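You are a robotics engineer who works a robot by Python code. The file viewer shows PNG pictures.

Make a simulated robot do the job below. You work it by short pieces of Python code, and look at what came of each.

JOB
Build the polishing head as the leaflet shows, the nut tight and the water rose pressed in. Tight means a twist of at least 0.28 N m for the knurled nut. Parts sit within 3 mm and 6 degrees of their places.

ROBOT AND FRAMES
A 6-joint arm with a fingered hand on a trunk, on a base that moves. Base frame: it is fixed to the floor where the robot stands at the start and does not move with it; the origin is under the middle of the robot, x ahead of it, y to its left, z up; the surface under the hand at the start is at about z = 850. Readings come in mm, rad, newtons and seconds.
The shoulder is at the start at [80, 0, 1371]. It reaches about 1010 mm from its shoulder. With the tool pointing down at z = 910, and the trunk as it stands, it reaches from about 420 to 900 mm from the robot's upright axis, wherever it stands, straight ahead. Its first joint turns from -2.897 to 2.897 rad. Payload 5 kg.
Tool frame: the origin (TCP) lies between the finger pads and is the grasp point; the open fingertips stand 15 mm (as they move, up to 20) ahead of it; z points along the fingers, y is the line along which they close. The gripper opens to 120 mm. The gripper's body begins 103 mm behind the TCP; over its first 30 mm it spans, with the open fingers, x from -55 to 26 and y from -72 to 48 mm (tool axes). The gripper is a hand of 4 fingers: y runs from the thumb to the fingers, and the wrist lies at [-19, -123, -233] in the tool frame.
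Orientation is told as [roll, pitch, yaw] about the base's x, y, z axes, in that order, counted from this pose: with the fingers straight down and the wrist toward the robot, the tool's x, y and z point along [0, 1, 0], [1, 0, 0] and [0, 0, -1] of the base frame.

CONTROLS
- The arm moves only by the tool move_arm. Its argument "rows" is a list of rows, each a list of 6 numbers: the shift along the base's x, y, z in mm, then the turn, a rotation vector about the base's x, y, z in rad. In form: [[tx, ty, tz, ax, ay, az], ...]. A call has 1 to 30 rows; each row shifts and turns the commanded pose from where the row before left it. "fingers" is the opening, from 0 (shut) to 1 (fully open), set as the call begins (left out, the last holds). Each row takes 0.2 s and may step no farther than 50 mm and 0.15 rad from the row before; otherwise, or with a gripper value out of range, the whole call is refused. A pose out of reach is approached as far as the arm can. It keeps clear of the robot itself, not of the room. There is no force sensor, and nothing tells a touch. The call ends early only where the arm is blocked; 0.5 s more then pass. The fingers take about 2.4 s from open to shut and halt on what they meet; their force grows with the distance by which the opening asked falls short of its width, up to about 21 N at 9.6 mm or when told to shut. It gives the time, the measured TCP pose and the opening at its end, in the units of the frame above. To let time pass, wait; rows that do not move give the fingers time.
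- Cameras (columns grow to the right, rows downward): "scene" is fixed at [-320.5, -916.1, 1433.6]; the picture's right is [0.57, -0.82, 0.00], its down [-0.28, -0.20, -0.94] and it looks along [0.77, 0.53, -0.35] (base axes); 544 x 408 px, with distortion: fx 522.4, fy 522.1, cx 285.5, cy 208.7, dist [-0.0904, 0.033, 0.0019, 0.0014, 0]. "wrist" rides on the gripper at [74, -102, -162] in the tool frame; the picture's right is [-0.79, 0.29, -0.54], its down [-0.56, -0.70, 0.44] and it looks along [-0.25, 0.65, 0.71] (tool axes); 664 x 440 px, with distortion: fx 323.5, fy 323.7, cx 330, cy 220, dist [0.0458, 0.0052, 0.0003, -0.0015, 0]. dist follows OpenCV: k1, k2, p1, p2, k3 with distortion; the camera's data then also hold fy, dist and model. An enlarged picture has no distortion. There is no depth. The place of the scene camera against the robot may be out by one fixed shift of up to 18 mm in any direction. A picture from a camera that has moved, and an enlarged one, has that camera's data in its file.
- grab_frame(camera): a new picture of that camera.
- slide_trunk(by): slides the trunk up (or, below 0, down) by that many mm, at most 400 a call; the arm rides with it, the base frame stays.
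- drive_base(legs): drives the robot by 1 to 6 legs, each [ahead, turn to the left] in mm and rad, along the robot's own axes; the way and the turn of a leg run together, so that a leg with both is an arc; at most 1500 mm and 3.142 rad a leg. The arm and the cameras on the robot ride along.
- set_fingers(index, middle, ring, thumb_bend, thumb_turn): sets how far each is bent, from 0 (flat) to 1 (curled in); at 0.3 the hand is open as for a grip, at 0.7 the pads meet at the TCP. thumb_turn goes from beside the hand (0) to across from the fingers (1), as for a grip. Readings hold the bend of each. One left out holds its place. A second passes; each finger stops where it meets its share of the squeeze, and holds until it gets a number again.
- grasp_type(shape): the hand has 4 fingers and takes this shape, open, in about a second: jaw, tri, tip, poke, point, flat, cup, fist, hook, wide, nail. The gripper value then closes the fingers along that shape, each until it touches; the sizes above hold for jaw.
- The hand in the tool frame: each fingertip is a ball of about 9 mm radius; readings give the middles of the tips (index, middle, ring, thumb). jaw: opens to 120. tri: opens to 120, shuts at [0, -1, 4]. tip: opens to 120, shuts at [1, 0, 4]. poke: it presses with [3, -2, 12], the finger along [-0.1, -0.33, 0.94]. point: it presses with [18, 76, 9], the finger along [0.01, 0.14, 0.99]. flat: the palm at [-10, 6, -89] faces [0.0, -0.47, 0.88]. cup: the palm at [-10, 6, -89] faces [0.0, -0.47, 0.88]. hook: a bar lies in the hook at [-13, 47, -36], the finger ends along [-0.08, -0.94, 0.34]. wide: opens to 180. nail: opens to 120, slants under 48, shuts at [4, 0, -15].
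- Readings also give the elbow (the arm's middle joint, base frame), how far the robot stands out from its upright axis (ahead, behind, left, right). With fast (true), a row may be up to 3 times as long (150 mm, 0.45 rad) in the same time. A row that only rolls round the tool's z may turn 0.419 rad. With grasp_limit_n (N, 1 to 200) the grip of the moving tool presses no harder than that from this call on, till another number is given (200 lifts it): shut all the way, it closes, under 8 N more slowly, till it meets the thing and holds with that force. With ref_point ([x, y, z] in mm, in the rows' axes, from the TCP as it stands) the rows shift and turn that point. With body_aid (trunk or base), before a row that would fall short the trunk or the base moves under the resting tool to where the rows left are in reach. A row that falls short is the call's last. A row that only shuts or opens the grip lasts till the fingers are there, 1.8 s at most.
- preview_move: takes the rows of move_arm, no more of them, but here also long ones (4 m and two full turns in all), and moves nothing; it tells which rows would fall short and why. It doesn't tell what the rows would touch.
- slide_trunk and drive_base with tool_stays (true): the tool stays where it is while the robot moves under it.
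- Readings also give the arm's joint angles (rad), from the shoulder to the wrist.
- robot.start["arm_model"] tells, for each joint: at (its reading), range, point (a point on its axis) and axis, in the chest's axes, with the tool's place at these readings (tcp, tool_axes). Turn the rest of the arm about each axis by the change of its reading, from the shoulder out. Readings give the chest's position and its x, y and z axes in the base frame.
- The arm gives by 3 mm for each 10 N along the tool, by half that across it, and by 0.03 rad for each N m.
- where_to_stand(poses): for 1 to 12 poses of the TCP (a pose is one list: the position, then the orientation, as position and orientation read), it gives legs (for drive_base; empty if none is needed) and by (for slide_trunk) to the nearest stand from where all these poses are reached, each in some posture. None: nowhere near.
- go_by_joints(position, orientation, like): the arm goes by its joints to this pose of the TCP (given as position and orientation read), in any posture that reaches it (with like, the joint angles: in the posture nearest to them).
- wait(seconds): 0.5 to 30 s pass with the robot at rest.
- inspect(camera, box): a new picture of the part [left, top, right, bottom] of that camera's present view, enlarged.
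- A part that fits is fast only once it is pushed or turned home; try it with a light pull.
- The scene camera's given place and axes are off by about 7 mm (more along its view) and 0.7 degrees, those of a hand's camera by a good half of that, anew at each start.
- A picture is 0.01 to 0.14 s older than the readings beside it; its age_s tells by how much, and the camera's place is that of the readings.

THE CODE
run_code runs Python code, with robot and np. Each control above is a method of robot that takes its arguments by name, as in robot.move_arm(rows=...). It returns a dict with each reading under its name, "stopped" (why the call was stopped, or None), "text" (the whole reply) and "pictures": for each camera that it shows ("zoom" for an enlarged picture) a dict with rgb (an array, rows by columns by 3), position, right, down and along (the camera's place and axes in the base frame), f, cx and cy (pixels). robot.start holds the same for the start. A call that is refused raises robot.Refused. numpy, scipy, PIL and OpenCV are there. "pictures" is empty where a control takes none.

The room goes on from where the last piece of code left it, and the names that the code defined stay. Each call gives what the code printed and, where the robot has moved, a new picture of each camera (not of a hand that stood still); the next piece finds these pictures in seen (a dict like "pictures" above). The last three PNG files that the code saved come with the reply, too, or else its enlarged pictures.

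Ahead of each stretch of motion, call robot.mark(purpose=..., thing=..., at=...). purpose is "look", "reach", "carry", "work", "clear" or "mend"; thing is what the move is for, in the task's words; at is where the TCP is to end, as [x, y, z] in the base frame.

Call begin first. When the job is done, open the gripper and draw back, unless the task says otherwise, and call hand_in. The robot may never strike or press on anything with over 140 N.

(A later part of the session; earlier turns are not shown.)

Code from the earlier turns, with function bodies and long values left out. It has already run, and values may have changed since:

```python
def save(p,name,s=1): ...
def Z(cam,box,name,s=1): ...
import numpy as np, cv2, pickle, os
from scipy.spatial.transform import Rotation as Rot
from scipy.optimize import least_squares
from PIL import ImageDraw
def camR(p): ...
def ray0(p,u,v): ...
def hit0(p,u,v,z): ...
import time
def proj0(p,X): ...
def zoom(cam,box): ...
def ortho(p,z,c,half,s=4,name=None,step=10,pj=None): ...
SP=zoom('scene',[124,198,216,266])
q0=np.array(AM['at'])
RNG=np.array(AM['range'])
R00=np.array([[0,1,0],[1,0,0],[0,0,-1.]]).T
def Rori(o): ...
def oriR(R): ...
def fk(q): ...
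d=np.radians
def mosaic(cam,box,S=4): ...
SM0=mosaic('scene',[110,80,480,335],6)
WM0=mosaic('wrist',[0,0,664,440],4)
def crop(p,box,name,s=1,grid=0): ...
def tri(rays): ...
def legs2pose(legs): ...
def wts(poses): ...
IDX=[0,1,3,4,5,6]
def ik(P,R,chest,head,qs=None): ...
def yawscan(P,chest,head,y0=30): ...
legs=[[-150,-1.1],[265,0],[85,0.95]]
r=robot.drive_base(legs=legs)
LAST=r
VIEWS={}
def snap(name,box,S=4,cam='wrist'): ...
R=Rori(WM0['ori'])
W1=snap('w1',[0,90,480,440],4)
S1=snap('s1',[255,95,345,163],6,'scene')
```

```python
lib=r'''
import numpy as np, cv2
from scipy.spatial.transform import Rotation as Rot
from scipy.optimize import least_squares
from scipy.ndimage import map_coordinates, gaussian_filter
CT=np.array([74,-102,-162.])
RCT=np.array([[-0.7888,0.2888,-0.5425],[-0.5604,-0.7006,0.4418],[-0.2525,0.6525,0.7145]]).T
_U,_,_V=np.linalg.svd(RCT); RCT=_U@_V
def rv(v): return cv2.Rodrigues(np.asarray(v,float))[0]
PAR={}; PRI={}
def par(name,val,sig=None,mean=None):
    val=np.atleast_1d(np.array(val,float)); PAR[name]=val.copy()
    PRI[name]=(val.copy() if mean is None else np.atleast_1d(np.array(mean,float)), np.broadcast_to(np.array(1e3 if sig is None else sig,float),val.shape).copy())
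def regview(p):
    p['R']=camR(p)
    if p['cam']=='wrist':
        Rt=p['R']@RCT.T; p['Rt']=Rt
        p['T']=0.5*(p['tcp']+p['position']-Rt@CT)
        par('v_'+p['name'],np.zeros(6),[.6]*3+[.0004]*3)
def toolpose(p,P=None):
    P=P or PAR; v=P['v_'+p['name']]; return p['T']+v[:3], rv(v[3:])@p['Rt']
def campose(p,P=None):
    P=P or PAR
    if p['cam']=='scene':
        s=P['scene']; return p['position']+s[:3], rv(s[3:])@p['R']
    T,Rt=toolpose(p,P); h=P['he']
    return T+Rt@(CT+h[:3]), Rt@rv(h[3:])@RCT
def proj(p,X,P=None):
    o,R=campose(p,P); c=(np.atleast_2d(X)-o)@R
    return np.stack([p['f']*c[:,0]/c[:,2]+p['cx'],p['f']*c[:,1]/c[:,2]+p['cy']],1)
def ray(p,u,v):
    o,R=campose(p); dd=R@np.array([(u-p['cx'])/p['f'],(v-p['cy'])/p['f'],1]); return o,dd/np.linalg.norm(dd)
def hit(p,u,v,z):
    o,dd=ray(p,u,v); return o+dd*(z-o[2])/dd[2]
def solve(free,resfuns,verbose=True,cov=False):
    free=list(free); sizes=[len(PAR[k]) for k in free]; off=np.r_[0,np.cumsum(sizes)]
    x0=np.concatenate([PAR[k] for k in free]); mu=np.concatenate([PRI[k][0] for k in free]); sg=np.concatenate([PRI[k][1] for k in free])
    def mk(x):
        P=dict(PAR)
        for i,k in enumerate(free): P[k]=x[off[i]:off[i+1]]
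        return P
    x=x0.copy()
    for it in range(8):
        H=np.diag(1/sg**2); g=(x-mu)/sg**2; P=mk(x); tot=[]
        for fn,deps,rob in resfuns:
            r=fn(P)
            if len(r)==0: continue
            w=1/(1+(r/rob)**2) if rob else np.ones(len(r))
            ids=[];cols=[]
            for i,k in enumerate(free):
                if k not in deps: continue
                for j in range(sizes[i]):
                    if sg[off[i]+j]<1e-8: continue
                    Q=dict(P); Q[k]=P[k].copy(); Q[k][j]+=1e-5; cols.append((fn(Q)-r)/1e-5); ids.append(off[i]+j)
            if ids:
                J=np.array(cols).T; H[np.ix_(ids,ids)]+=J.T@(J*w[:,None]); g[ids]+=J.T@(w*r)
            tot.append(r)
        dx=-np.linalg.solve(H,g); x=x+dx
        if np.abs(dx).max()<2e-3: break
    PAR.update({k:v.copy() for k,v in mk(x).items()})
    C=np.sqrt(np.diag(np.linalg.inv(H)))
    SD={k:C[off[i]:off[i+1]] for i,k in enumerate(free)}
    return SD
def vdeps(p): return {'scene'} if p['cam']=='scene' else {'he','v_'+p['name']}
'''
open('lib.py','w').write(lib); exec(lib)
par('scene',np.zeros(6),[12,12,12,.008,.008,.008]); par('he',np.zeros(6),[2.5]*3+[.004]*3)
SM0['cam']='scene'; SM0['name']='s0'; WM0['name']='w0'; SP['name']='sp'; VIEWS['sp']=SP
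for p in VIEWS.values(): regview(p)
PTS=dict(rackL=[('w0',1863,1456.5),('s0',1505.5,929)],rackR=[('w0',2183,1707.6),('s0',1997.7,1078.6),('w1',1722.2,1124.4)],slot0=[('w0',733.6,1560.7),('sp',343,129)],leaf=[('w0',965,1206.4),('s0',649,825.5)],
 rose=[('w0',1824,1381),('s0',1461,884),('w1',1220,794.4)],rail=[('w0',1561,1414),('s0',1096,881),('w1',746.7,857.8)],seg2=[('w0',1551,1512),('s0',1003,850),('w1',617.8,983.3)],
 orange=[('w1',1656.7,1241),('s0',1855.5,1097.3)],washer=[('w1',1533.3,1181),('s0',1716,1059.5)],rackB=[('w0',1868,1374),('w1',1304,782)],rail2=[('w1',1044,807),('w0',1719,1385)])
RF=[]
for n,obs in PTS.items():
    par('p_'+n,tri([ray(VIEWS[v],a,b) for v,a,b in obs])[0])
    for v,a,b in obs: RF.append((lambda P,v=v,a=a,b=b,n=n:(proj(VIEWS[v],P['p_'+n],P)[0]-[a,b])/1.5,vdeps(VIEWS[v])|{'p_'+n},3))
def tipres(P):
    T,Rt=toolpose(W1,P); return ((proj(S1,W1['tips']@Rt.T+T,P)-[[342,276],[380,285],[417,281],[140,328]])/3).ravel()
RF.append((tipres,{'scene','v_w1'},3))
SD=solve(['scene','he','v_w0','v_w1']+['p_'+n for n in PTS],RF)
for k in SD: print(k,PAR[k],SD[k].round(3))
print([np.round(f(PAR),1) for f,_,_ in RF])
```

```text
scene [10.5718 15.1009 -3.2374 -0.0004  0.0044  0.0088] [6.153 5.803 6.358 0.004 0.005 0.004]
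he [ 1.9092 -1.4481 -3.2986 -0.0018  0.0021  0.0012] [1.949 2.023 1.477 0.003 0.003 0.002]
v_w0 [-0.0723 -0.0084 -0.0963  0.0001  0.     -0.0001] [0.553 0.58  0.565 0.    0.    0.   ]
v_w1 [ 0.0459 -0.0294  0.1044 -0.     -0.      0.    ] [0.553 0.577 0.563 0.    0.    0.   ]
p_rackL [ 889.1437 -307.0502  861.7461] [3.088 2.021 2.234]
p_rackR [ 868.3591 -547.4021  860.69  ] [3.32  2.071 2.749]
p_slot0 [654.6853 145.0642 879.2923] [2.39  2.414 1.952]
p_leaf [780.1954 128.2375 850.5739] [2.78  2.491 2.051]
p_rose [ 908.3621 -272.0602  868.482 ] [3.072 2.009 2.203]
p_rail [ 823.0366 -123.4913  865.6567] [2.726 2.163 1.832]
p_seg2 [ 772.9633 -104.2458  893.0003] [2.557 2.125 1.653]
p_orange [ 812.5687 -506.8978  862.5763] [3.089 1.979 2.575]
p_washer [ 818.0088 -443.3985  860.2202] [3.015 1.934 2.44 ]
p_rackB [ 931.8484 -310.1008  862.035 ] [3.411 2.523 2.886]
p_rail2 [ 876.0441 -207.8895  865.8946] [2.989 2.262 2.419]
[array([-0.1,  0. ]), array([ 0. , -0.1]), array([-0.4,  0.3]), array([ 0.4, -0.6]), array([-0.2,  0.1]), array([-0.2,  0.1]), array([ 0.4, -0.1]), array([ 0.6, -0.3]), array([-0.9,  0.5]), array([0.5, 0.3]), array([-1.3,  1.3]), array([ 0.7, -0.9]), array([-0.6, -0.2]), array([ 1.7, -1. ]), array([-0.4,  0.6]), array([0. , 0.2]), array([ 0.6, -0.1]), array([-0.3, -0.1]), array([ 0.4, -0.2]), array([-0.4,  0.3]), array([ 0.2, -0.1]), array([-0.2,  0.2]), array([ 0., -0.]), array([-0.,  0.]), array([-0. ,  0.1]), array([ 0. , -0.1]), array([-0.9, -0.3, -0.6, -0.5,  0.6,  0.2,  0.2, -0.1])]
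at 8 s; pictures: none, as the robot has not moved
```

```python
lib2=r'''
def rz(a): c,s=np.cos(a),np.sin(a); return np.array([[c,-s,0],[s,c,0],[0,0,1.]])
def seg(a,b,n,m=0.12):
    a=np.array(a,float); b=np.array(b,float); t=np.linspace(m,1-m,n)[:,None]; X=a+(b-a)*t
    return X,np.tile((b-a)/np.linalg.norm(b-a),(n,1))
def circ(r,z,n,c=(0,0)):
    a=np.arange(n)*2*np.pi/n; return np.stack([c[0]+r*np.cos(a),c[1]+r*np.sin(a),np.full(n,z)],1),np.stack([-np.sin(a),np.cos(a),0*a],1)
UP=np.array([0,0,1.])
class E:
    """edge points, tangents, the two face normals, tags"""
    def __init__(s): s.X=[];s.T=[];s.A=[];s.B=[];s.tag=[]
    def add(s,XT,A=UP,B=None,tag=''):
        X,T=XT; n=len(X); s.X.append(X); s.T.append(T); s.A.append(np.broadcast_to(A,(n,3))); s.B.append(np.broadcast_to(A if B is None else B,(n,3))); s.tag+= [tag]*n; return s
    def poly(s,pts,z,n=6,tag='',m=0.12):
        for i in range(len(pts)): s.add(seg([*pts[i],z],[*pts[(i+1)%len(pts)],z],n if np.isscalar(n) else n[i],m),tag=tag)
        return s
    def prism(s,pts,z0,z1,n=6,nv=3,tag='',top=True,bottom=True,m=0.12):
        pts=np.array(pts,float); N=len(pts); nr=[]
        for i in range(N):
            e=pts[(i+1)%N]-pts[i]; nr.append(np.array([e[1],-e[0],0])/np.linalg.norm(e))
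        for i in range(N):
            a,b=pts[i],pts[(i+1)%N]; k=n if np.isscalar(n) else n[i]
            if top: s.add(seg([*a,z1],[*b,z1],k,m),UP,nr[i],tag+'top%d'%i)
            if bottom: s.add(seg([*a,z0],[*b,z0],k,m),nr[i],None,tag+'bot%d'%i)
            if nv: s.add(seg([*a,z0],[*a,z1],nv,0.25),nr[i],nr[i-1],tag+'ver%d'%i)
        return s
    def cyl(s,r,z0,z1,n=36,tag='',top=True,bottom=True,inner=False):
        X,T=circ(r,z1,n); nr=X*[1,1,0]/r*(-1 if inner else 1)
        if top: s.add((X,T),UP,None,tag+'top')
        if bottom: s.add(circ(r,z0,n),nr,None,tag+'bot')
        return s
    def out(s,t,R):
        return dict(X=np.vstack(s.X)@R.T+t,T=np.vstack(s.T)@R.T,A=np.vstack(s.A)@R.T,B=np.vstack(s.B)@R.T,tag=np.array(s.tag))
def rect(l,w,c=(0,0),a=0): return (np.array([[-l/2,-w/2],[l/2,-w/2],[l/2,w/2],[-l/2,w/2]])+c)@rz(a)[:2,:2].T
MOD={}; OBS={}
def smooth(p):
    if 'sm' not in p: p['sm']=[gaussian_filter(p['rgb'][...,c].astype(np.float32),0.8) for c in range(3)]
    return p['sm']
def assoc(vn,mn,k=4,thr=2.5,tags=None,no=None,mask=None,sil=False,sig=0.5):
    p=VIEWS[vn]; fn,deps=MOD[mn]; M=fn(PAR,p); o,R=campose(p)
    V=o-M['X']; V/=np.linalg.norm(V,axis=1)[:,None]
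    a=(V*M['A']).sum(1); b=(V*M['B']).sum(1); ok=(a>0.08)|(b>0.08)
    if sil: ok&=((a<-0.02)|(b<-0.02)|(np.abs(M['A']-M['B']).sum(1)<1e-6))
    if tags: ok&=np.array([any(t.startswith(x) for x in tags) for t in M['tag']])
    if no: ok&=~np.array([any(t.startswith(x) for x in no) for t in M['tag']])
    ok&=((M['X']-o)@R[:,2])>10
    uv=proj(p,M['X']); tg=proj(p,M['X']+0.1*M['T'])-uv; tg/=np.linalg.norm(tg,axis=1)[:,None]+1e-12; nr=np.stack([-tg[:,1],tg[:,0]],1)
    h,w=p['rgb'].shape[:2]; m=k+6; ok&=(uv[:,0]>m)&(uv[:,0]<w-m)&(uv[:,1]>m)&(uv[:,1]<h-m)
    for mk in [mask]+p.get('masks',[]):
        if mk is not None:
            poly=np.array(mk,np.float32); ok&=np.array([cv2.pointPolygonTest(poly,(float(u),float(v)),False)<0 for u,v in uv])
    if 'occ' in p:
        ii=np.clip(uv.round().astype(int),0,[w-1,h-1]); ok&=~p['occ'][ii[:,1],ii[:,0]]
    idx=np.where(ok)[0]
    if len(idx)==0: OBS.pop((vn,mn),None); return 0
    ss=np.arange(-k-1,k+1.01,0.25); ts=np.array([-2,-1,0,1,2.])
    Q=uv[idx,None,None,:]+nr[idx,None,None,:]*ss[None,:,None,None]+tg[idx,None,None,:]*ts[None,None,:,None]
    I=np.stack([map_coordinates(c,[Q[...,1],Q[...,0]],order=1).mean(2) for c in smooth(p)],2)
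    G=np.linalg.norm(I[:,4:]-I[:,:-4],axis=2)/np.sqrt(3); s2=ss[2:-2]
    keep=[];off=[]
    for j in range(len(idx)):
        g=G[j]; pk=np.where((g[1:-1]>=g[:-2])&(g[1:-1]>g[2:])&(g[1:-1]>thr))[0]+1
        if len(pk)==0 or I[j].max(1).min()<1: continue
        i=pk[np.argmax(g[pk]*np.exp(-0.5*(s2[pk]/(0.8*k))**2))]
        lo=i
        while lo>0 and g[lo-1]>0.6*g[i] and g[lo-1]<=g[lo]: lo-=1
        hi=i
        while hi<len(g)-1 and g[hi+1]>0.6*g[i] and g[hi+1]<=g[hi]: hi+=1
        ww=g[lo:hi+1]-0.6*g[i]; keep.append(idx[j]); off.append((ww*s2[lo:hi+1]).sum()/ww.sum())
    if not keep: OBS.pop((vn,mn),None); return 0
    keep=np.array(keep); OBS[(vn,mn)]=dict(idx=keep,uv=uv[keep]+nr[keep]*np.array(off)[:,None],n=nr[keep],sig=sig,tag=M['tag'][keep],kw=dict(thr=thr,tags=tags,no=no,mask=mask,sil=sil,sig=sig))
    return len(keep)
def resf(key):
    vn,mn=key; p=VIEWS[vn]; fn,deps=MOD[mn]; o=OBS[key]
    def f(P): return ((proj(p,fn(P,p)['X'][o['idx']],P)-o['uv'])*o['n']).sum(1)/o['sig']
    return f,set(deps)|vdeps(p),1.5
def fit(free,keys,ks=(6,3,2),extra=[],rep=True):
    for k in ks:
        if k:
            for key in keys:
                if key in OBS: assoc(*key,k=k,**OBS[key]['kw'])
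        SD=solve(free,[resf(key) for key in keys if key in OBS]+extra)
    if rep:
        for key in keys:
            if key in OBS:
                r=resf(key)[0](PAR)*OBS[key]['sig']; print(key,len(r),'med %.2f'%np.median(np.abs(r)),end='; ')
        print()
    return SD
def show(SD,keys=None):
    for k in keys or SD: print(' ',k,np.round(PAR[k],4),'+-',np.round(SD[k],3))
def overlay(vn,mns,name,s=2,box=None,pad=30,obs=True):
    p=VIEWS[vn]; pts=[]; o,_=campose(p)
    for mn in mns:
        M=MOD[mn][0](PAR,p); V=o-M['X']; ok=((V*M['A']).sum(1)>0)|((V*M['B']).sum(1)>0); pts.append(proj(p,M['X'][ok]))
    pts=np.vstack(pts); h,w=p['rgb'].shape[:2]
    if box is None:
        box=[max(0,pts[:,0].min()-pad),max(0,pts[:,1].min()-pad),min(w,pts[:,0].max()+pad),min(h,pts[:,1].max()+pad)]
    l,t,r,b=[int(x) for x in box]; s=min(s,1500/(r-l),1100/(b-t)); I=crop(p,[l,t,r,b],None,s); dr=ImageDraw.Draw(I)
    for u,v in pts: x,y=(u-l+.5)*s,(v-t+.5)*s; dr.ellipse([x-1.3,y-1.3,x+.7,y+.7],fill=(0,255,0))
    if obs:
        for mn in mns:
            if (vn,mn) in OBS:
                for u,v in OBS[(vn,mn)]['uv']: x,y=(u-l+.5)*s,(v-t+.5)*s; dr.ellipse([x-1.3,y-1.3,x+.7,y+.7],fill=(255,0,255))
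    dr.text((3,3),'%s box %s s %.2f'%(vn,[l,t,r,b],s),fill=(255,255,0))
    if name: I.save(name)
    return I
def m_plate(P,p=None):
    x,y,z,a=P['plate']; R,rs,sl,sw,th=P['plate_d']; ph,pb=P['post_d']; e=E()
    e.cyl(R,-th,0,72,'rim')
    for i in range(6): e.poly(rect(sl,sw,(rs,0),i*np.pi/3),0,[8,3,8,3],'slot%d'%i,0.2)
    e.cyl(pb,0,ph,24,'bore',bottom=False)
    return e.out(np.array([x,y,z]),rz(a))
MOD['plate']=(m_plate,['plate','plate_d','post_d'])
def m_rack(P,p=None):
    x,y,z,a=P['rack']; l,w,h=P['rack_d']
    return E().prism(rect(w,l),-h,0,[6,30,6,30],2,m=0.06).out(np.array([x,y,z]),rz(a))
MOD['rack']=(m_rack,['rack','rack_d'])
def m_rails(P,p=None):
    x,y,z,a=P['rails']; l,w,h,sp=P['rails_d']; e=E()
    for sgn in (-1,1): e.prism(rect(w,l,(sgn*sp/2,0)),-h,0,[2,14,2,14],2,tag='r%d'%(sgn>0),m=0.25)
    return e.out(np.array([x,y,z]),rz(a))
MOD['rails']=(m_rails,['rails','rails_d'])
def mk_ring(name,pose=None,slots=False,n=48):
    pose=pose or name
    def f(P,p=None):
        x,y,z,a=P[pose][:4]; ro,ri,h=P[name+'_d'][:3]; e=E().cyl(ro,-h,0,n,'o').cyl(ri,-h,0,n//2,'i',bottom=False)
        if slots:
            rs,sl,sw=P[name+'_d'][3:]
            for i in range(6): e.poly(rect(sl,sw,(rs,0),i*np.pi/3),0,[8,3,8,3],'slot%d'%i,0.2)
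        R=rz(a)
        if len(P[pose])>4: R=rv([P[pose][4],P[pose][5],0])@R
        return e.out(np.array([x,y,z]),R)
    MOD[pose]=(f,[pose,name+'_d'])
'''
open('lib2.py','w').write(lib2); exec(lib2)
# first guesses
c=hit(SP,274,194,879.3); print(c, [hit(SP,u/2,v/2,879.3) for u,v in [(686,258),(330,299),(173,436),(401,537),(792,486),(916,345)]])
sl=np.array([hit(SP,u/2,v/2,879.3) for u,v in [(686,258),(330,299),(173,436),(401,537),(792,486),(916,345)]]); c=sl.mean(0)
an=np.mean([(np.arctan2(*(s-c)[1::-1])-i*np.pi/3+np.pi)%(2*np.pi)-np.pi for i,s in enumerate(sl)]); print(c,np.degrees(an),np.linalg.norm(sl-c,axis=1))
par('plate',[*c,an]); par('plate_d',[116,87.5,27,8.8,16]); par('post_d',[35,6.5])
a=np.arctan2(*(PAR['p_rackL']-PAR['p_rackR'])[1::-1])-np.pi/2
par('rack',[*((PAR['p_rackB']+PAR['p_rackR'])/2),a]); par('rack_d',[241,42.8,10])
par('rails',[*((PAR['p_rail']+PAR['p_rail2'])/2+[-3.5,0,0]),a]); par('rails_d',[80,7,13,60])
par('orange',[*PAR['p_orange'],0],[1e3]*3+[1e-9]); par('orange_d',[23.5,12.5,15]); mk_ring('orange')
par('washer',[*PAR['p_washer'],0],[1e3]*3+[1e-9]); par('washer_d',[22,12.5,3]); mk_ring('washer')
g=hit(SM0,1000,1090,854); par('grey',[*g,0],[1e3]*3+[1e-9]); par('grey_d',[58,12.5,4]); mk_ring('grey')
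g=hit(SM0,1465,1160,868); par('red',[*g,an]); par('red_d',[123,41,6,87.5,27.5,9]); mk_ring('red',slots=True,n=72)
overlay('s0',['plate','rack','rails','orange','washer','grey','red'],'a.png')
overlay('w1',['rack','rails','orange','washer','red'],'b.png')
overlay('w0',['plate','rack','rails','washer'],'c.png',box=[200,1200,2300,1756])
```

```text
[577.4425 111.5364 879.3   ] [array([654.3433, 145.1031, 879.3   ]), array([585.9195, 196.2715, 879.3   ]), array([508.4903, 161.0016, 879.3   ]), array([499.905 ,  75.0539, 879.3   ]), array([569.2874,  24.2049, 879.3   ]), array([645.7951,  59.3742, 879.3   ])]
[577.2901 110.1682 879.3   ] 24.123174045301987 [84.6029 86.5347 85.5421 84.9792 86.335  85.2817]
at 8 s; pictures: a.png, b.png, c.png
```

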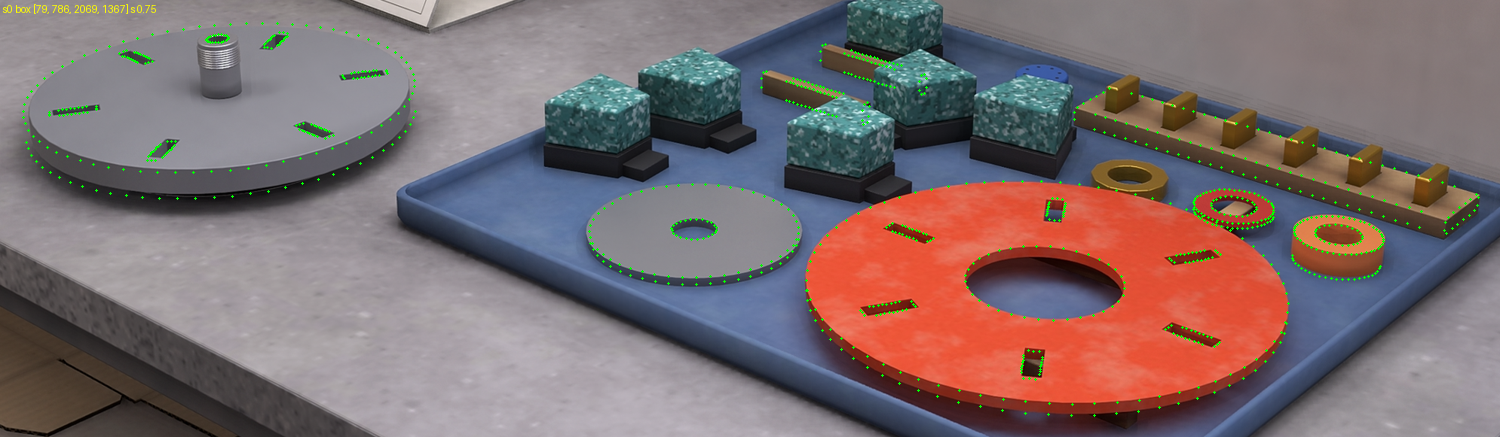

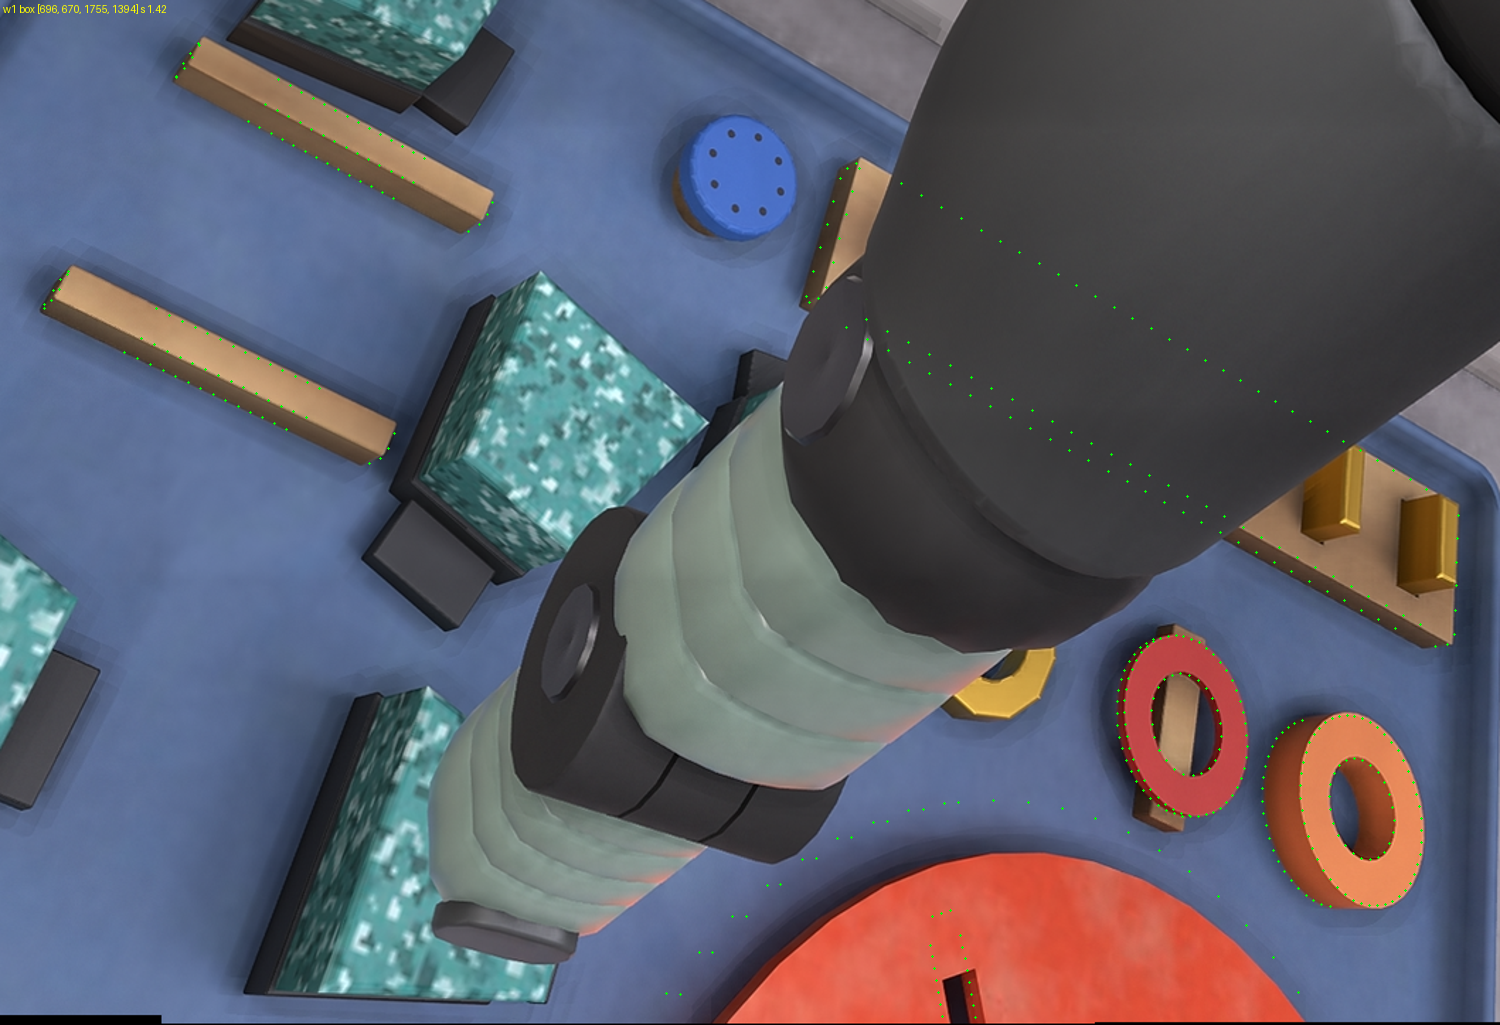

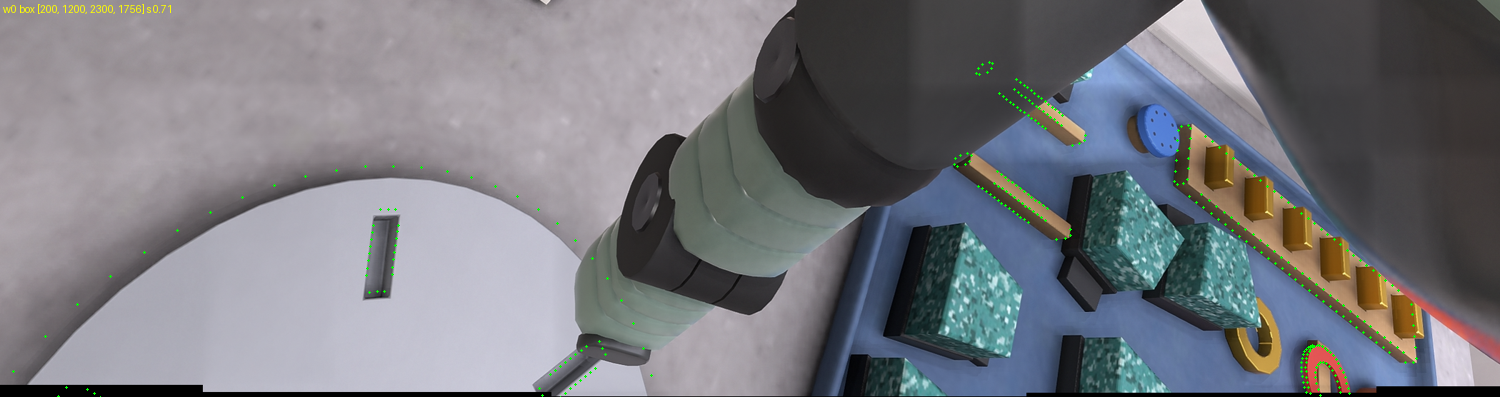

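```python
lib3=r'''
def nrm(v): v=np.array(v,float); return v/np.linalg.norm(v)
def cham(e,pts,z0,z1,c,n,nv,tag='',zv=None,cb=None):
    """convex prism with all edges chamfered by c (for silhouettes)"""
    pts=np.array(pts,float); N=len(pts); cb=c if cb is None else cb
    ed=[nrm(np.r_[pts[(i+1)%N]-pts[i],0]) for i in range(N)]; nr=[np.array([t[1],-t[0],0]) for t in ed]
    zv=zv or (z0,z1)
    for i in range(N):
        a,b=np.r_[pts[i],0],np.r_[pts[(i+1)%N],0]; k=n if np.isscalar(n) else n[i]; m=nr[i]; mg=min(0.35,(c+0.8)/np.linalg.norm(b-a))
        e.add(seg(a-c*m+z1*UP,b-c*m+z1*UP,k,mg),UP,nrm(m+UP),tag+'top%d'%i)
        e.add(seg(a+(z1-c)*UP,b+(z1-c)*UP,k,mg),m,nrm(m+UP),tag+'tsh%d'%i)
        e.add(seg(a+(z0+cb)*UP,b+(z0+cb)*UP,k,mg),m,nrm(m-UP),tag+'bsh%d'%i)
        e.add(seg(a-cb*m+z0*UP,b-cb*m+z0*UP,k,mg),-UP,nrm(m-UP),tag+'bot%d'%i)
        mm=nrm(m+nr[i-1])
        e.add(seg(a+c*ed[i]+zv[0]*UP,a+c*ed[i]+zv[1]*UP,nv,0.15),m,mm,tag+'ver%d'%i)
        e.add(seg(a-c*ed[i-1]+zv[0]*UP,a-c*ed[i-1]+zv[1]*UP,nv,0.15),nr[i-1],mm,tag+'ver%d'%i)
    return e
def mk_rkey(i):
    def f(P,p=None):
        x,y,z,a=P['rack']; l,w,h,c=P['key_d']; top,sp=P['rkey']; dx,dy,da=P['rk%d'%i]
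        e=cham(E(),rect(l,w),-h,0,c,[8,3,8,3],6,zv=(-top,-c))
        return e.out(np.array([x,y,z+top])+rz(a)@np.array([dx,dy+(2.5-i)*sp,0]),rz(a+da))
    MOD['rk%d'%i]=(f,['rack','key_d','rkey','rk%d'%i])
def segpts(P):
    L,w1,w2=P['seg_d'][:3]   # x points from the toe to the wide end
    return np.array([[-L/2,-w2/2],[L/2,-w1/2],[L/2,w1/2],[-L/2,w2/2]])
def seg_edges(P):
    L,w1,w2,H,hb,ins,tl,tw,th=P['seg_d']; e=E()
    cham(e,segpts(P),hb,H,1.0,8,5,'g')
    k=(w1-w2)/2/L
    e.prism([[-L/2-ins,-w2/2-ins*(1-k)],[L/2+ins,-w1/2-ins*(1+k)],[L/2+ins,w1/2+ins*(1+k)],[-L/2-ins,w2/2+ins*(1-k)]],0,hb,8,2,'b')
    e.prism(rect(tl,tw,(-L/2-ins-tl/2,0)),0,th,[4,5,4,5],2,'t',m=0.2)
    return e
def mk_seg(name):
    def f(P,p=None):
        x,y,a=P[name]; return seg_edges(P).out(np.array([x,y,P['floor'][0]]),rz(a))
    MOD[name]=(f,[name,'seg_d','floor'])
def m_nut(P,p=None):
    x,y,z,a=P['nut']; ro,ri,h=P['nut_d']; an=np.arange(12)*np.pi/6
    e=cham(E(),np.stack([ro*np.cos(an),ro*np.sin(an)],1),-h,0,0.6,3,2,'o').cyl(ri,-h,0,24,'i',bottom=False)
    return e.out(np.array([x,y,z]),rz(a))
MOD['nut']=(m_nut,['nut','nut_d'])
'''
open('lib3.py','w').write(lib3); exec(lib3)
PAR['plate_d'][:2]=[113,85.5]
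X,_=tri([ray(W1,696+962/1.42,670+1010/1.42),ray(SM0,1476,1065)]); print('red slot',X)
g=hit(SM0,1465,1160,X[2]); par('red',[*g,an]); par('red_d',[123*(1433-X[2])/(1433-868),41,6,87.5,27.5,9])
par('key_d',[26,8,24,1],[2,1,5,.3]); par('rkey',[14,40])
for i in range(6): par('rk%d'%i,[0,0,0],[.3,.3,.01]); mk_rkey(i)
THUMB=lambda p:(np.array([(255,440),(255,395),(275,355),(325,310),(345,260),(390,200),(325,235),(320,190),(400,120),(664,120),(664,440),(600,440),(500,370),(470,300),(380,375),(335,412),(285,440)])-[330,220])*p['f']/323.5+[p['cx'],p['cy']]
WM0['masks']=[THUMB(WM0)]; W1['masks']=[THUMB(W1)]
KEYS=[]
def A(vn,mn,k=6,**kw):
    n=assoc(vn,mn,k=k,**kw)
    if n and (vn,mn) not in KEYS: KEYS.append((vn,mn))
    return n
for vn,mn in [('s0','plate'),('w0','plate'),('s0','rack'),('w0','rack'),('w1','rack'),('w0','rails'),('w1','rails'),('s0','orange'),('w1','orange'),('s0','washer'),('w1','washer'),('s0','grey'),('s0','red'),('w1','red')]:
    A(vn,mn,k=8,no=['ibot','obot','rimbot','bot','r0bot','r1bot'])
A('s0','rails',k=6,mask=[(1110,900),(1240,900),(1230,840),(1400,840),(1400,1000),(1110,1000)],no=['r0bot','r1bot'])
for i in range(6):
    for vn in ('s0','w0','w1'): A(vn,'rk%d'%i,k=5,sil=True,tags=['top','tsh','ver'])
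PRI['grey'][1][2]=1e-9
STAT=['scene','he','plate','plate_d','post_d','rack','rack_d','rails','rails_d','orange','orange_d','washer','washer_d','grey','grey_d','red','red_d','key_d','rkey']+['rk%d'%i for i in range(6)]
EXTRA=[(tipres,{'scene','v_w1'},3)]
t=time.time()
SD=fit(STAT+['v_w0','v_w1'],KEYS,ks=(0,6,4,3,2),extra=EXTRA); show(SD); print(time.time()-t)
overlay('s0',['rack','orange','washer']+['rk%d'%i for i in range(6)],'a.png',3)
overlay('w0',['rack','rails']+['rk%d'%i for i in range(6)],'b.png',3,box=[1500,1300,2250,1756])
overlay('s0',['plate'],'c.png',3)
```

```text
red slot [ 737.8256 -372.0785  870.0044]
('s0', 'plate') 221 med 0.20; ('w0', 'plate') 50 med 0.48; ('s0', 'rack') 71 med 0.16; ('w0', 'rack') 54 med 0.11; ('w1', 'rack') 26 med 0.18; ('w0', 'rails') 38 med 0.02; ('w1', 'rails') 65 med 0.09; ('s0', 'orange') 72 med 0.05; ('w1', 'orange') 72 med 0.03; ('s0', 'washer') 72 med 0.05; ('w1', 'washer') 65 med 0.04; ('s0', 'grey') 72 med 0.03; ('s0', 'red') 240 med 0.09; ('w1', 'red') 8 med 0.25; ('s0', 'rails') 30 med 0.34; ('s0', 'rk0') 23 med 0.12; ('w0', 'rk0') 20 med 0.18; ('s0', 'rk1') 23 med 0.12; ('w0', 'rk1') 16 med 0.18; ('s0', 'rk2') 23 med 0.09; ('w0', 'rk2') 10 med 0.13; ('s0', 'rk3') 15 med 0.05; ('w0', 'rk3') 11 med 0.10; ('s0', 'rk4') 15 med 0.04; ('w0', 'rk4') 14 med 0.06; ('w1', 'rk4') 6 med 0.12; ('s0', 'rk5') 15 med 0.09; ('w0', 'rk5') 17 med 0.09; ('w1', 'rk5') 23 med 0.11; 
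  scene [ 16.2751  17.4757 -12.4603  -0.0046  -0.0047   0.0117] +- [3.385 3.174 1.122 0.    0.    0.002]
  he [ 0.4193 -0.0058 -5.1256 -0.0017  0.001   0.0027] +- [1.787 1.817 0.878 0.    0.    0.002]
  plate [579.5308 106.8091 877.5408   0.4337] +- [1.903 1.778 1.314 0.002]
  plate_d [111.9425  85.1414  26.8521   9.0436  16.    ] +- [   0.312    0.24     0.117    0.059 1000.   ]
  post_d [34.2023  6.0293] +- [0.113 0.081]
  rack [ 899.9297 -429.1419  865.3835   -0.0885] +- [2.612 1.645 1.345 0.002]
  rack_d [ 240.4428   44.2699 -800.2506] +- [  0.674   0.146 132.864]
  rails [ 847.3262 -167.8607  867.4872   -0.0871] +- [2.303 1.586 1.337 0.002]
  rails_d [  79.8882    7.7701 -776.6277   60.1439] +- [  0.257   0.044 244.127   0.176]
  orange [ 812.4656 -506.9399  867.4324    0.    ] +- [2.577 1.667 1.341 0.   ]
  orange_d [24.0267 12.6764 15.    ] +- [   0.072    0.051 1000.   ]
  washer [ 818.0508 -444.0492  864.5914    0.    ] +- [2.512 1.609 1.346 0.   ]
  washer_d [22.0259 12.6747  3.    ] +- [   0.068    0.051 1000.   ]
  grey [ 635.1486 -206.0879  854.        0.    ] +- [2.082 1.763 0.    0.   ]
  grey_d [59.5186 12.7536  4.    ] +- [   0.123    0.069 1000.   ]
  red [ 659.4426 -410.0236  872.9177    0.4349] +- [2.298 1.542 1.328 0.002]
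  red_d [121.7261  40.1714   6.      85.587   27.7577   9.5556] +- [   0.339    0.121 1000.       0.243    0.125    0.061]
  key_d [26.5871  8.5771 24.      0.9704] +- [0.162 0.205 5.    0.206]
  rkey [15.9492 40.0818] +- [0.109 0.133]
  rk0 [0.0136 0.041  0.0015] +- [0.092 0.19  0.005]
  rk1 [0.061  0.0398 0.0009] +- [0.088 0.128 0.005]
  rk2 [0.0368 0.049  0.0002] +- [0.1   0.083 0.006]
  rk3 [0.0809 0.0589 0.0014] +- [0.1   0.087 0.006]
  rk4 [0.0728 0.0323 0.0033] +- [0.081 0.129 0.006]
  rk5 [0.0293 0.0436 0.0054] +- [0.076 0.19  0.005]
  v_w0 [-0.079   0.0992 -0.0812  0.0001  0.     -0.0002] +- [0.54  0.574 0.448 0.    0.    0.   ]
  v_w1 [ 0.0383 -0.1429  0.1123 -0.0001 -0.      0.0002] +- [0.538 0.572 0.448 0.    0.    0.   ]
21.010395288467407
at 8 s; pictures: a.png, b.png, c.png
```

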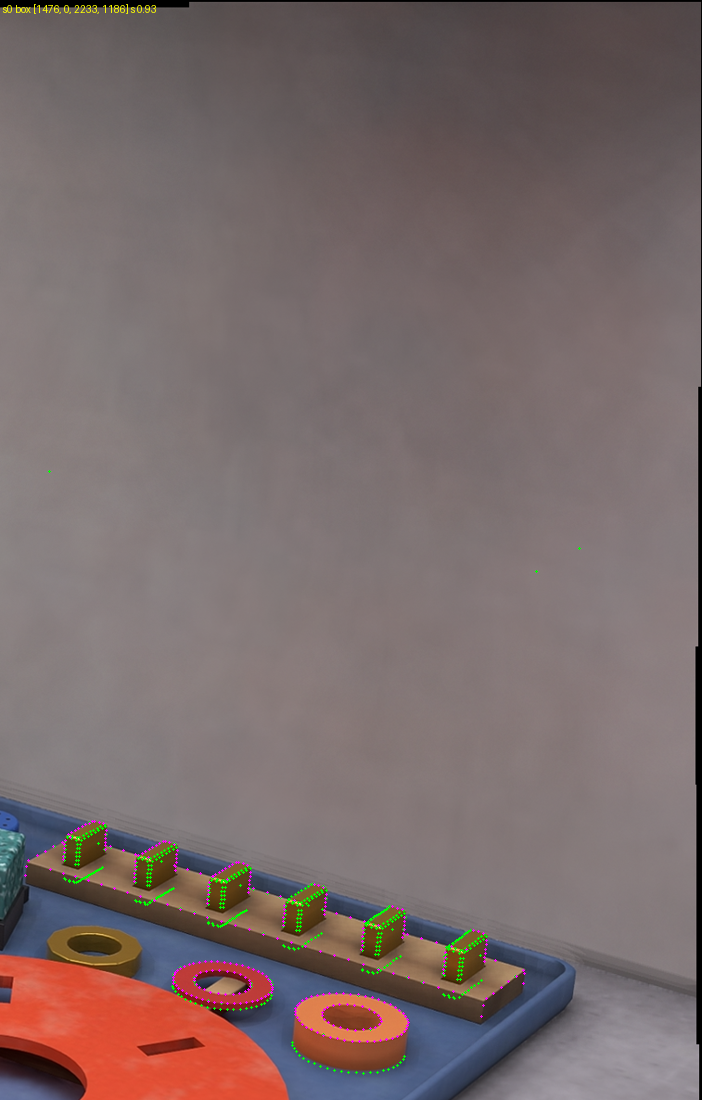

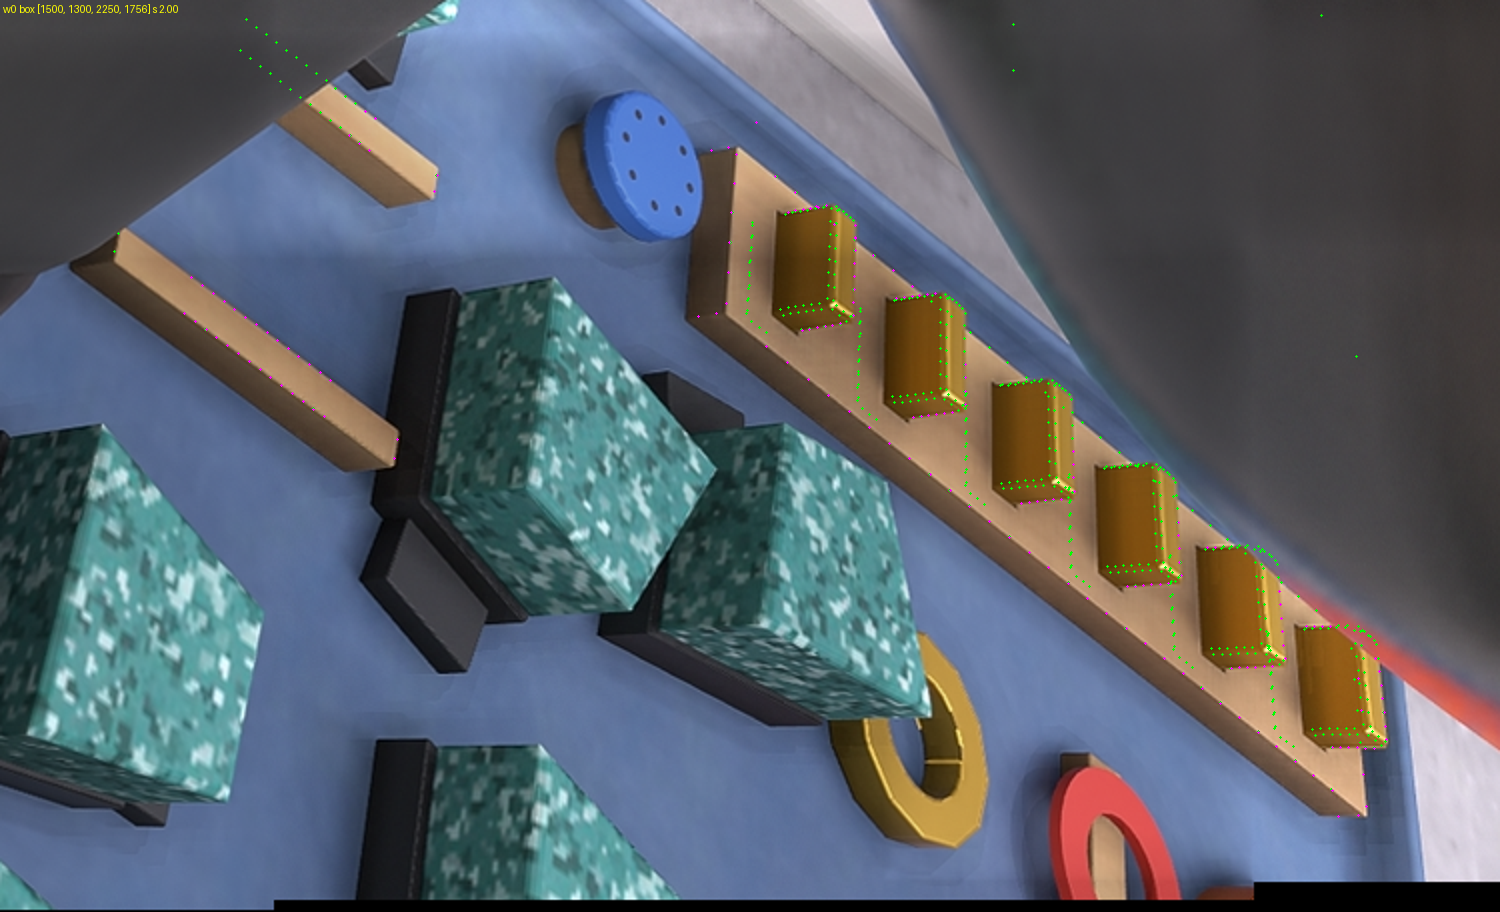

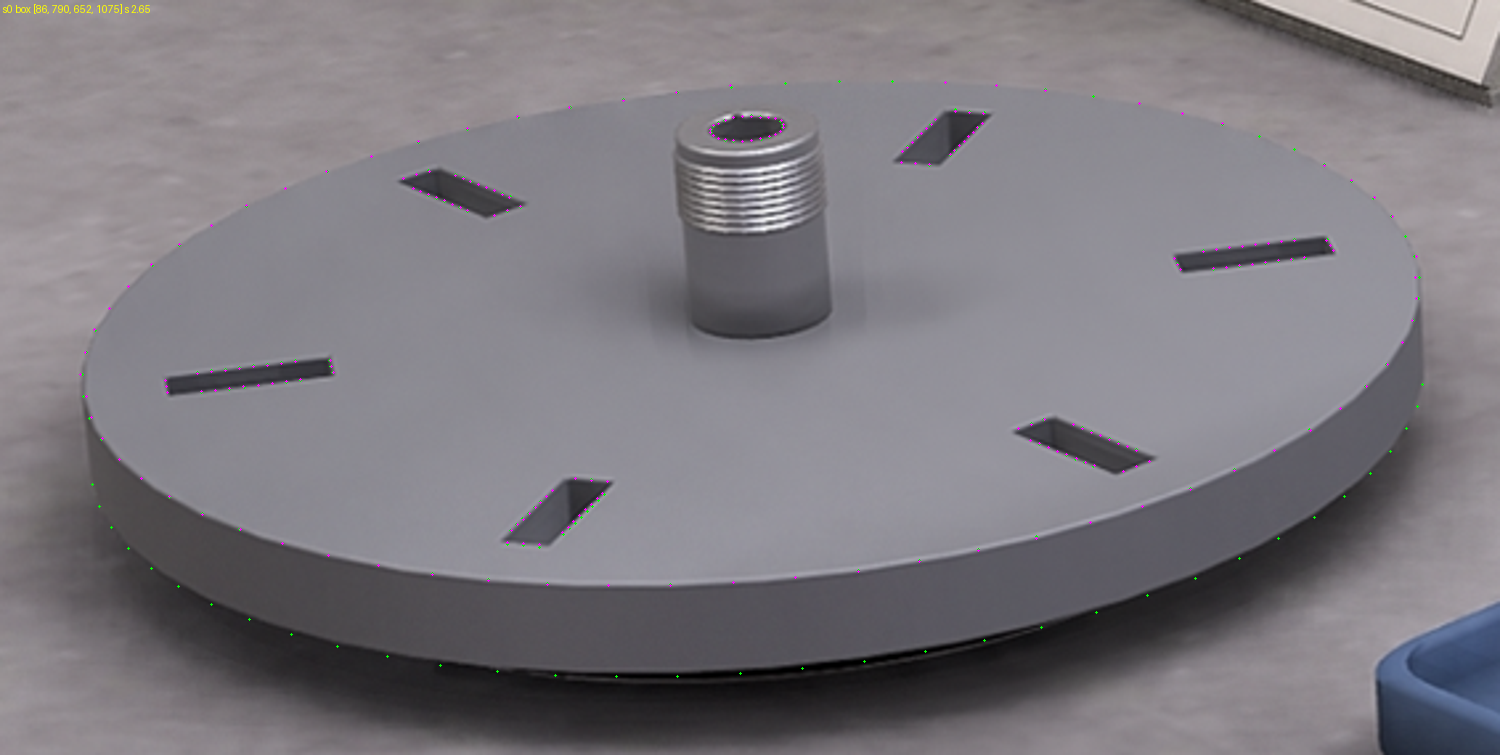

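```python
par('rack_d',[240.4,44.2,12],[5,5,1]); par('rails_d',[80,7.8,14,60],[5,5,1,5])
lib4=r'''
CMD={}
def Ry(yaw,pitch=0,roll=0):
    """tool axes: yaw about the base z; then leans about the yawed axes"""
    return rz(yaw)@Rot.from_euler('xyz',[roll,pitch,0]).as_matrix()@R00
def plan(wps,v=45,w=0.14,blend=35,acc=0.45,end=0.3,start=None):
    p0,R0=start or (CMD['p'],CMD['R'])
    Ps=[np.array(p0,float)]; Rs=[R0]
    for wp in wps:
        p,R=(wp if isinstance(wp,tuple) else (wp,None)); Ps.append(np.array(p,float)); Rs.append(Rs[-1] if R is None else R)
    # unwrapped rotation as yaw + lean
    def dec(R,prev):
        M=R@R00.T; e=Rot.from_matrix(M).as_euler('xyz')
        if prev is not None: e[2]=prev[2]+(e[2]-prev[2]+np.pi)%(2*np.pi)-np.pi
        return e
    Es=[]
    for R in Rs: Es.append(dec(R,Es[-1] if Es else None))
    K=v/w; V=[np.r_[p,e*K] for p,e in zip(Ps,Es)]; pts=[V[0]]
    for i in range(1,len(V)-1):
        a,b=V[i-1]-V[i],V[i+1]-V[i]; la,lb=np.linalg.norm(a),np.linalg.norm(b)
        if la<1e-6 or lb<1e-6: continue
        ra,rb=min(blend,la*.5),min(blend,lb*.5); A_,B_=V[i]+a*ra/la,V[i]+b*rb/lb
        for t in np.linspace(0,1,12): pts.append((1-t)**2*A_+2*t*(1-t)*V[i]+t*t*B_)
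    pts.append(V[-1]); pts=np.array(pts); dl=np.diff(pts,axis=0)
    c=np.r_[0,np.cumsum(np.maximum(np.linalg.norm(dl[:,:3],axis=1),np.linalg.norm(dl[:,3:],axis=1))/v+1e-9)]; L=c[-1]
    n=1
    while True:
        i=np.arange(n); st=np.minimum(1,np.minimum(acc*(i+1),end*(n-i)))
        if st.sum()>=L: break
        n+=1
    cs=np.cumsum(st)*L/st.sum(); Q=np.stack([np.interp(cs,c,pts[:,j]) for j in range(6)],1)
    rows=[]; p,R=Ps[0],Rs[0]
    for q in Q:
        Rn=Rot.from_euler('xyz',q[3:]/K).as_matrix()@R00
        rows.append([*(q[:3]-p),*Rot.from_matrix(Rn@R.T).as_rotvec()]); p,R=q[:3],Rn
    return [[float(x) for x in r_] for r_ in rows]
def state(r):
    T=np.array(r['position']); o=np.array(r['orientation'])
    print('t %.1f'%r['time'],'tcp',T,'cmd',np.round(CMD['p'],1),'ori',o,'cmd',np.round(oriR(CMD['R']),3),'gap',r['finger_gap'],'chest z',r['chest position'][2],'stopped',r['stopped']); print('   tips',r['fingertips'],'q',r['joint angles'])
LOG=[]
def run(rows,quiet=False,**kw):
    global LAST
    for i in range(0,len(rows),30):
        part=rows[i:i+30]; r=robot.move_arm(rows=part,**kw); LAST=r
        for x in part: CMD['p']=CMD['p']+x[:3]; CMD['R']=rv(x[3:])@CMD['R']
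        LOG.append((CMD['p'].copy(),CMD['R'].copy(),{k:v for k,v in r.items() if k!='pictures'},r['pictures'].get('wrist',{}).get('position')))
        if r['stopped']: print(r['text']); break
        if 'short' in r['text']: print(r['text']); break
    if not quiet: state(r)
    return r
def go(wps,fingers=None,grasp_limit_n=None,quiet=False,**kw):
    a={}
    if fingers is not None: a['fingers']=float(fingers)
    if grasp_limit_n is not None: a['grasp_limit_n']=grasp_limit_n
    return run(plan(wps,**kw),quiet=quiet,**a)
def grip(f,n=None,rows=1,quiet=False):
    a={} if n is None else dict(grasp_limit_n=n)
    return run([[0.]*6]*rows,fingers=float(f),quiet=quiet,**a)
def prev(wps,**kw):
    rows=plan(wps,**kw)
    if len(rows)>30: rows=plan(wps,v=120,w=0.4)
    r=robot.preview_move(rows=rows); return r['text']
def mark(purpose,thing,at): robot.mark(purpose=purpose,thing=thing,at=[float(round(x,1)) for x in at])
def rkey(i):
    x,y,z,a=PAR['rack']; return np.array([x,y,z+PAR['rkey'][0]])+rz(a)@np.array([PAR['rk%d'%i][0],PAR['rk%d'%i][1]+(2.5-i)*PAR['rkey'][1],0])
def slot(i):
    x,y,z,a=PAR['plate']; return np.array([x,y,z])+rz(a+i*np.pi/3)@np.array([PAR['plate_d'][1],0,0])
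'''
open('lib4.py','w').write(lib4); exec(lib4)
CMD['p']=toolpose(W1)[0].copy(); CMD['R']=W1['Rt'].copy(); print(CMD['p'],oriR(CMD['R']))
ra=PAR['rack'][3]; pa=PAR['plate'][3]
for i in (0,5): print(i,rkey(i),prev([(rkey(i)+[0,0,40],Ry(ra)),rkey(i)+[0,0,-3]]))
for i,yw in [(0,pa),(1,pa+d(60)),(2,pa-d(60)),(2,pa+d(120)),(3,pa),(4,pa+d(60)),(5,pa-d(60))]:
    print(i,slot(i),np.degrees(yw).round(),prev([(slot(i)+[0,0,70],Ry(yw)),slot(i)+[0,0,10]]))
```

```text
[ 780.5409 -167.1398 1117.0685] [-0.0004  0.0002 -0.137 ]
0 [ 908.7986 -329.2895  881.3327] every row is in reach
fingertips at the last pose, as now bent (base frame): [[978.0, -327.0, 875.0], [977.0, -349.0, 874.0], [975.0, -371.0, 879.0], [841.0, -323.0, 877.0]]
5 [ 891.1109 -528.9138  881.3327] every row is in reach
fingertips at the last pose, as now bent (base frame): [[960.0, -526.0, 875.0], [959.0, -548.0, 874.0], [957.0, -570.0, 879.0], [823.0, -522.0, 877.0]]
0 [656.7885 142.5907 877.5408] 25.0 every row is in reach
fingertips at the last pose, as now bent (base frame): [[715.0, 179.0, 884.0], [725.0, 159.0, 883.0], [735.0, 140.0, 888.0], [594.0, 114.0, 886.0]]
1 [587.1719 191.607  877.5408] 85.0 every row is in reach
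fingertips at the last pose, as now bent (base frame): [[585.0, 261.0, 883.0], [607.0, 260.0, 882.0], [629.0, 258.0, 887.0], [581.0, 124.0, 885.0]]
2 [509.9143 155.8254 877.5408] -35.0 would fall short: row 8, 9, 10, 11 (row 8: joint 5 at its end (1 is at the shoulder); short by 20.0 mm and 0.017 rad; another posture of the arm reaches the last pose; with body_aid the robot looks for a place from which the rows are in reach)
fingertips at the last pose, as now bent (base frame): [[570.0, 124.0, 884.0], [559.0, 106.0, 883.0], [546.0, 88.0, 888.0], [454.0, 196.0, 886.0]]
2 [509.9143 155.8254 877.5408] 145.0 would fall short: row 13, 14, 15, 16, 17, 18, 19 (row 13: joint 5 at its end (1 is at the shoulder); short by 11.0 mm and 0.07 rad; the last pose is in reach with the trunk moved by 50.0 mm; with body_aid the robot looks for a place from which the rows are in reach)
fingertips at the last pose, as now bent (base frame): [[450.0, 189.0, 883.0], [462.0, 208.0, 882.0], [474.0, 226.0, 887.0], [566.0, 117.0, 885.0]]
3 [502.2732  71.0276 877.5408] 25.0 every row is in reach
fingertips at the last pose, as now bent (base frame): [[561.0, 108.0, 884.0], [571.0, 88.0, 883.0], [580.0, 68.0, 888.0], [440.0, 43.0, 886.0]]
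4 [571.8898  22.0113 877.5408] 85.0 every row is in reach
fingertips at the last pose, as now bent (base frame): [[570.0, 91.0, 884.0], [592.0, 90.0, 883.0], [614.0, 88.0, 888.0], [566.0, -46.0, 886.0]]
5 [649.1474  57.7928 877.5408] -35.0 every row is in reach
fingertips at the last pose, as now bent (base frame): [[710.0, 26.0, 884.0], [698.0, 7.0, 883.0], [686.0, -11.0, 888.0], [593.0, 98.0, 886.0]]
at 8 s; pictures: scene, wrist
```

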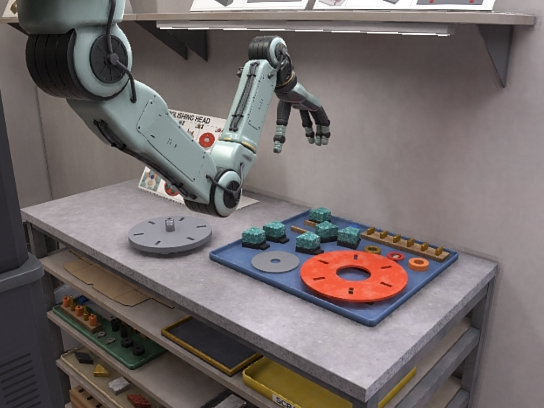

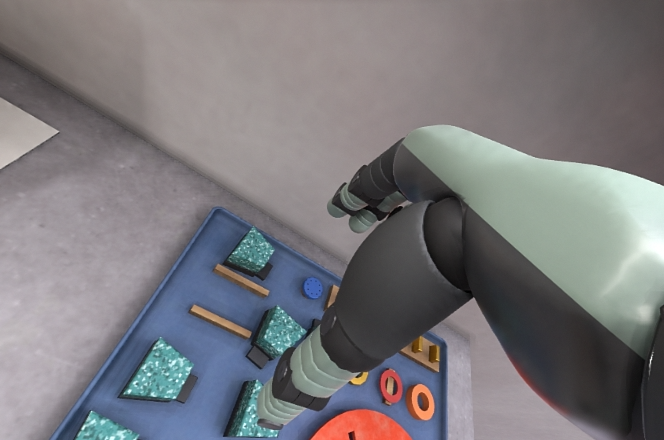

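```python
par('floor',[853.5],[3]); par('seg_d',[44,53,34,42,12,0.7,14,28,7],[5,5,5,5,3,1,5,5,3])
def segguess(name,p,wide_a,wide_b,nar_a,nar_b,z=895.5):
    q=[hit(p,*u,z)[:2] for u in (wide_a,wide_b,nar_a,nar_b)]; w=(q[0]+q[1])/2; n=(q[2]+q[3])/2
    print(name,(w+n)/2,'L',np.linalg.norm(w-n),'w',np.linalg.norm(q[0]-q[1]),np.linalg.norm(q[2]-q[3]),'ang',np.degrees(np.arctan2(*(w-n)[::-1])))
    par(name,[*((w+n)/2),np.arctan2(*(w-n)[::-1])]); mk_seg(name)
O=lambda u,v:hit0(SM0,*proj0(SM0,[1010-v/2.4,-50-u/2.4,890])[0],890)
def so(u,v): return tuple(proj0(SM0,[1010-v/2.4,-50-u/2.4,890])[0])
segguess('sA',SM0,so(90,680),so(93,808),so(199,702),so(201,786))
segguess('sB',SM0,so(145,511),so(133,620),so(246,551),so(238,626))
segguess('sC',SM0,so(428,543),so(421,672),so(533,573),so(529,659))
segguess('sD',SM0,so(428,326),so(552,374),so(417,427),so(494,461))
segguess('sE',SM0,so(588,438),so(712,436),so(604,326),so(686,326))
segguess('sF',SM0,so(263,96),so(236,220),so(363,146),so(347,226))
g=hit(SM0,1577,1017,863); par('nut',[*g,0]); par('nut_d',[22,12.5,9],[3,3,2])
SEGS=['sA','sB','sC','sD','sE','sF']
overlay('s0',SEGS+['nut'],'a.png',3); overlay('w1',SEGS+['nut'],'b.png',3); overlay('w0',SEGS+['nut'],'c.png',3,box=[1350,1280,2100,1756])
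```

```text
sA [ 677.8725 -109.2089] L 43.50679250845468 w 52.13318332961168 34.225463106404725 ang 91.16146754688893
sB [ 746.2914 -125.9011] L 42.36670951884848 w 44.72057328597816 30.767018859220116 ang 78.40522466036157
sC [ 734.5274 -241.5275] L 42.95352067419718 w 52.72628817609744 35.14837586508759 ang 86.55556238420347
sD [ 822.1859 -237.9938] L 40.91019236188917 w 53.553075589871455 33.89868157466079 ang -18.845624593521066
sE [ 830.0451 -308.2361] L 45.44095280675656 w 49.964879380509494 33.046426232026725 ang -176.49527749398672
sF [ 912.6824 -167.7866] L 43.908458138792355 w 51.928261900554865 33.39310688741178 ang 76.15266837634036
at 8 s; pictures: a.png, b.png, c.png
```

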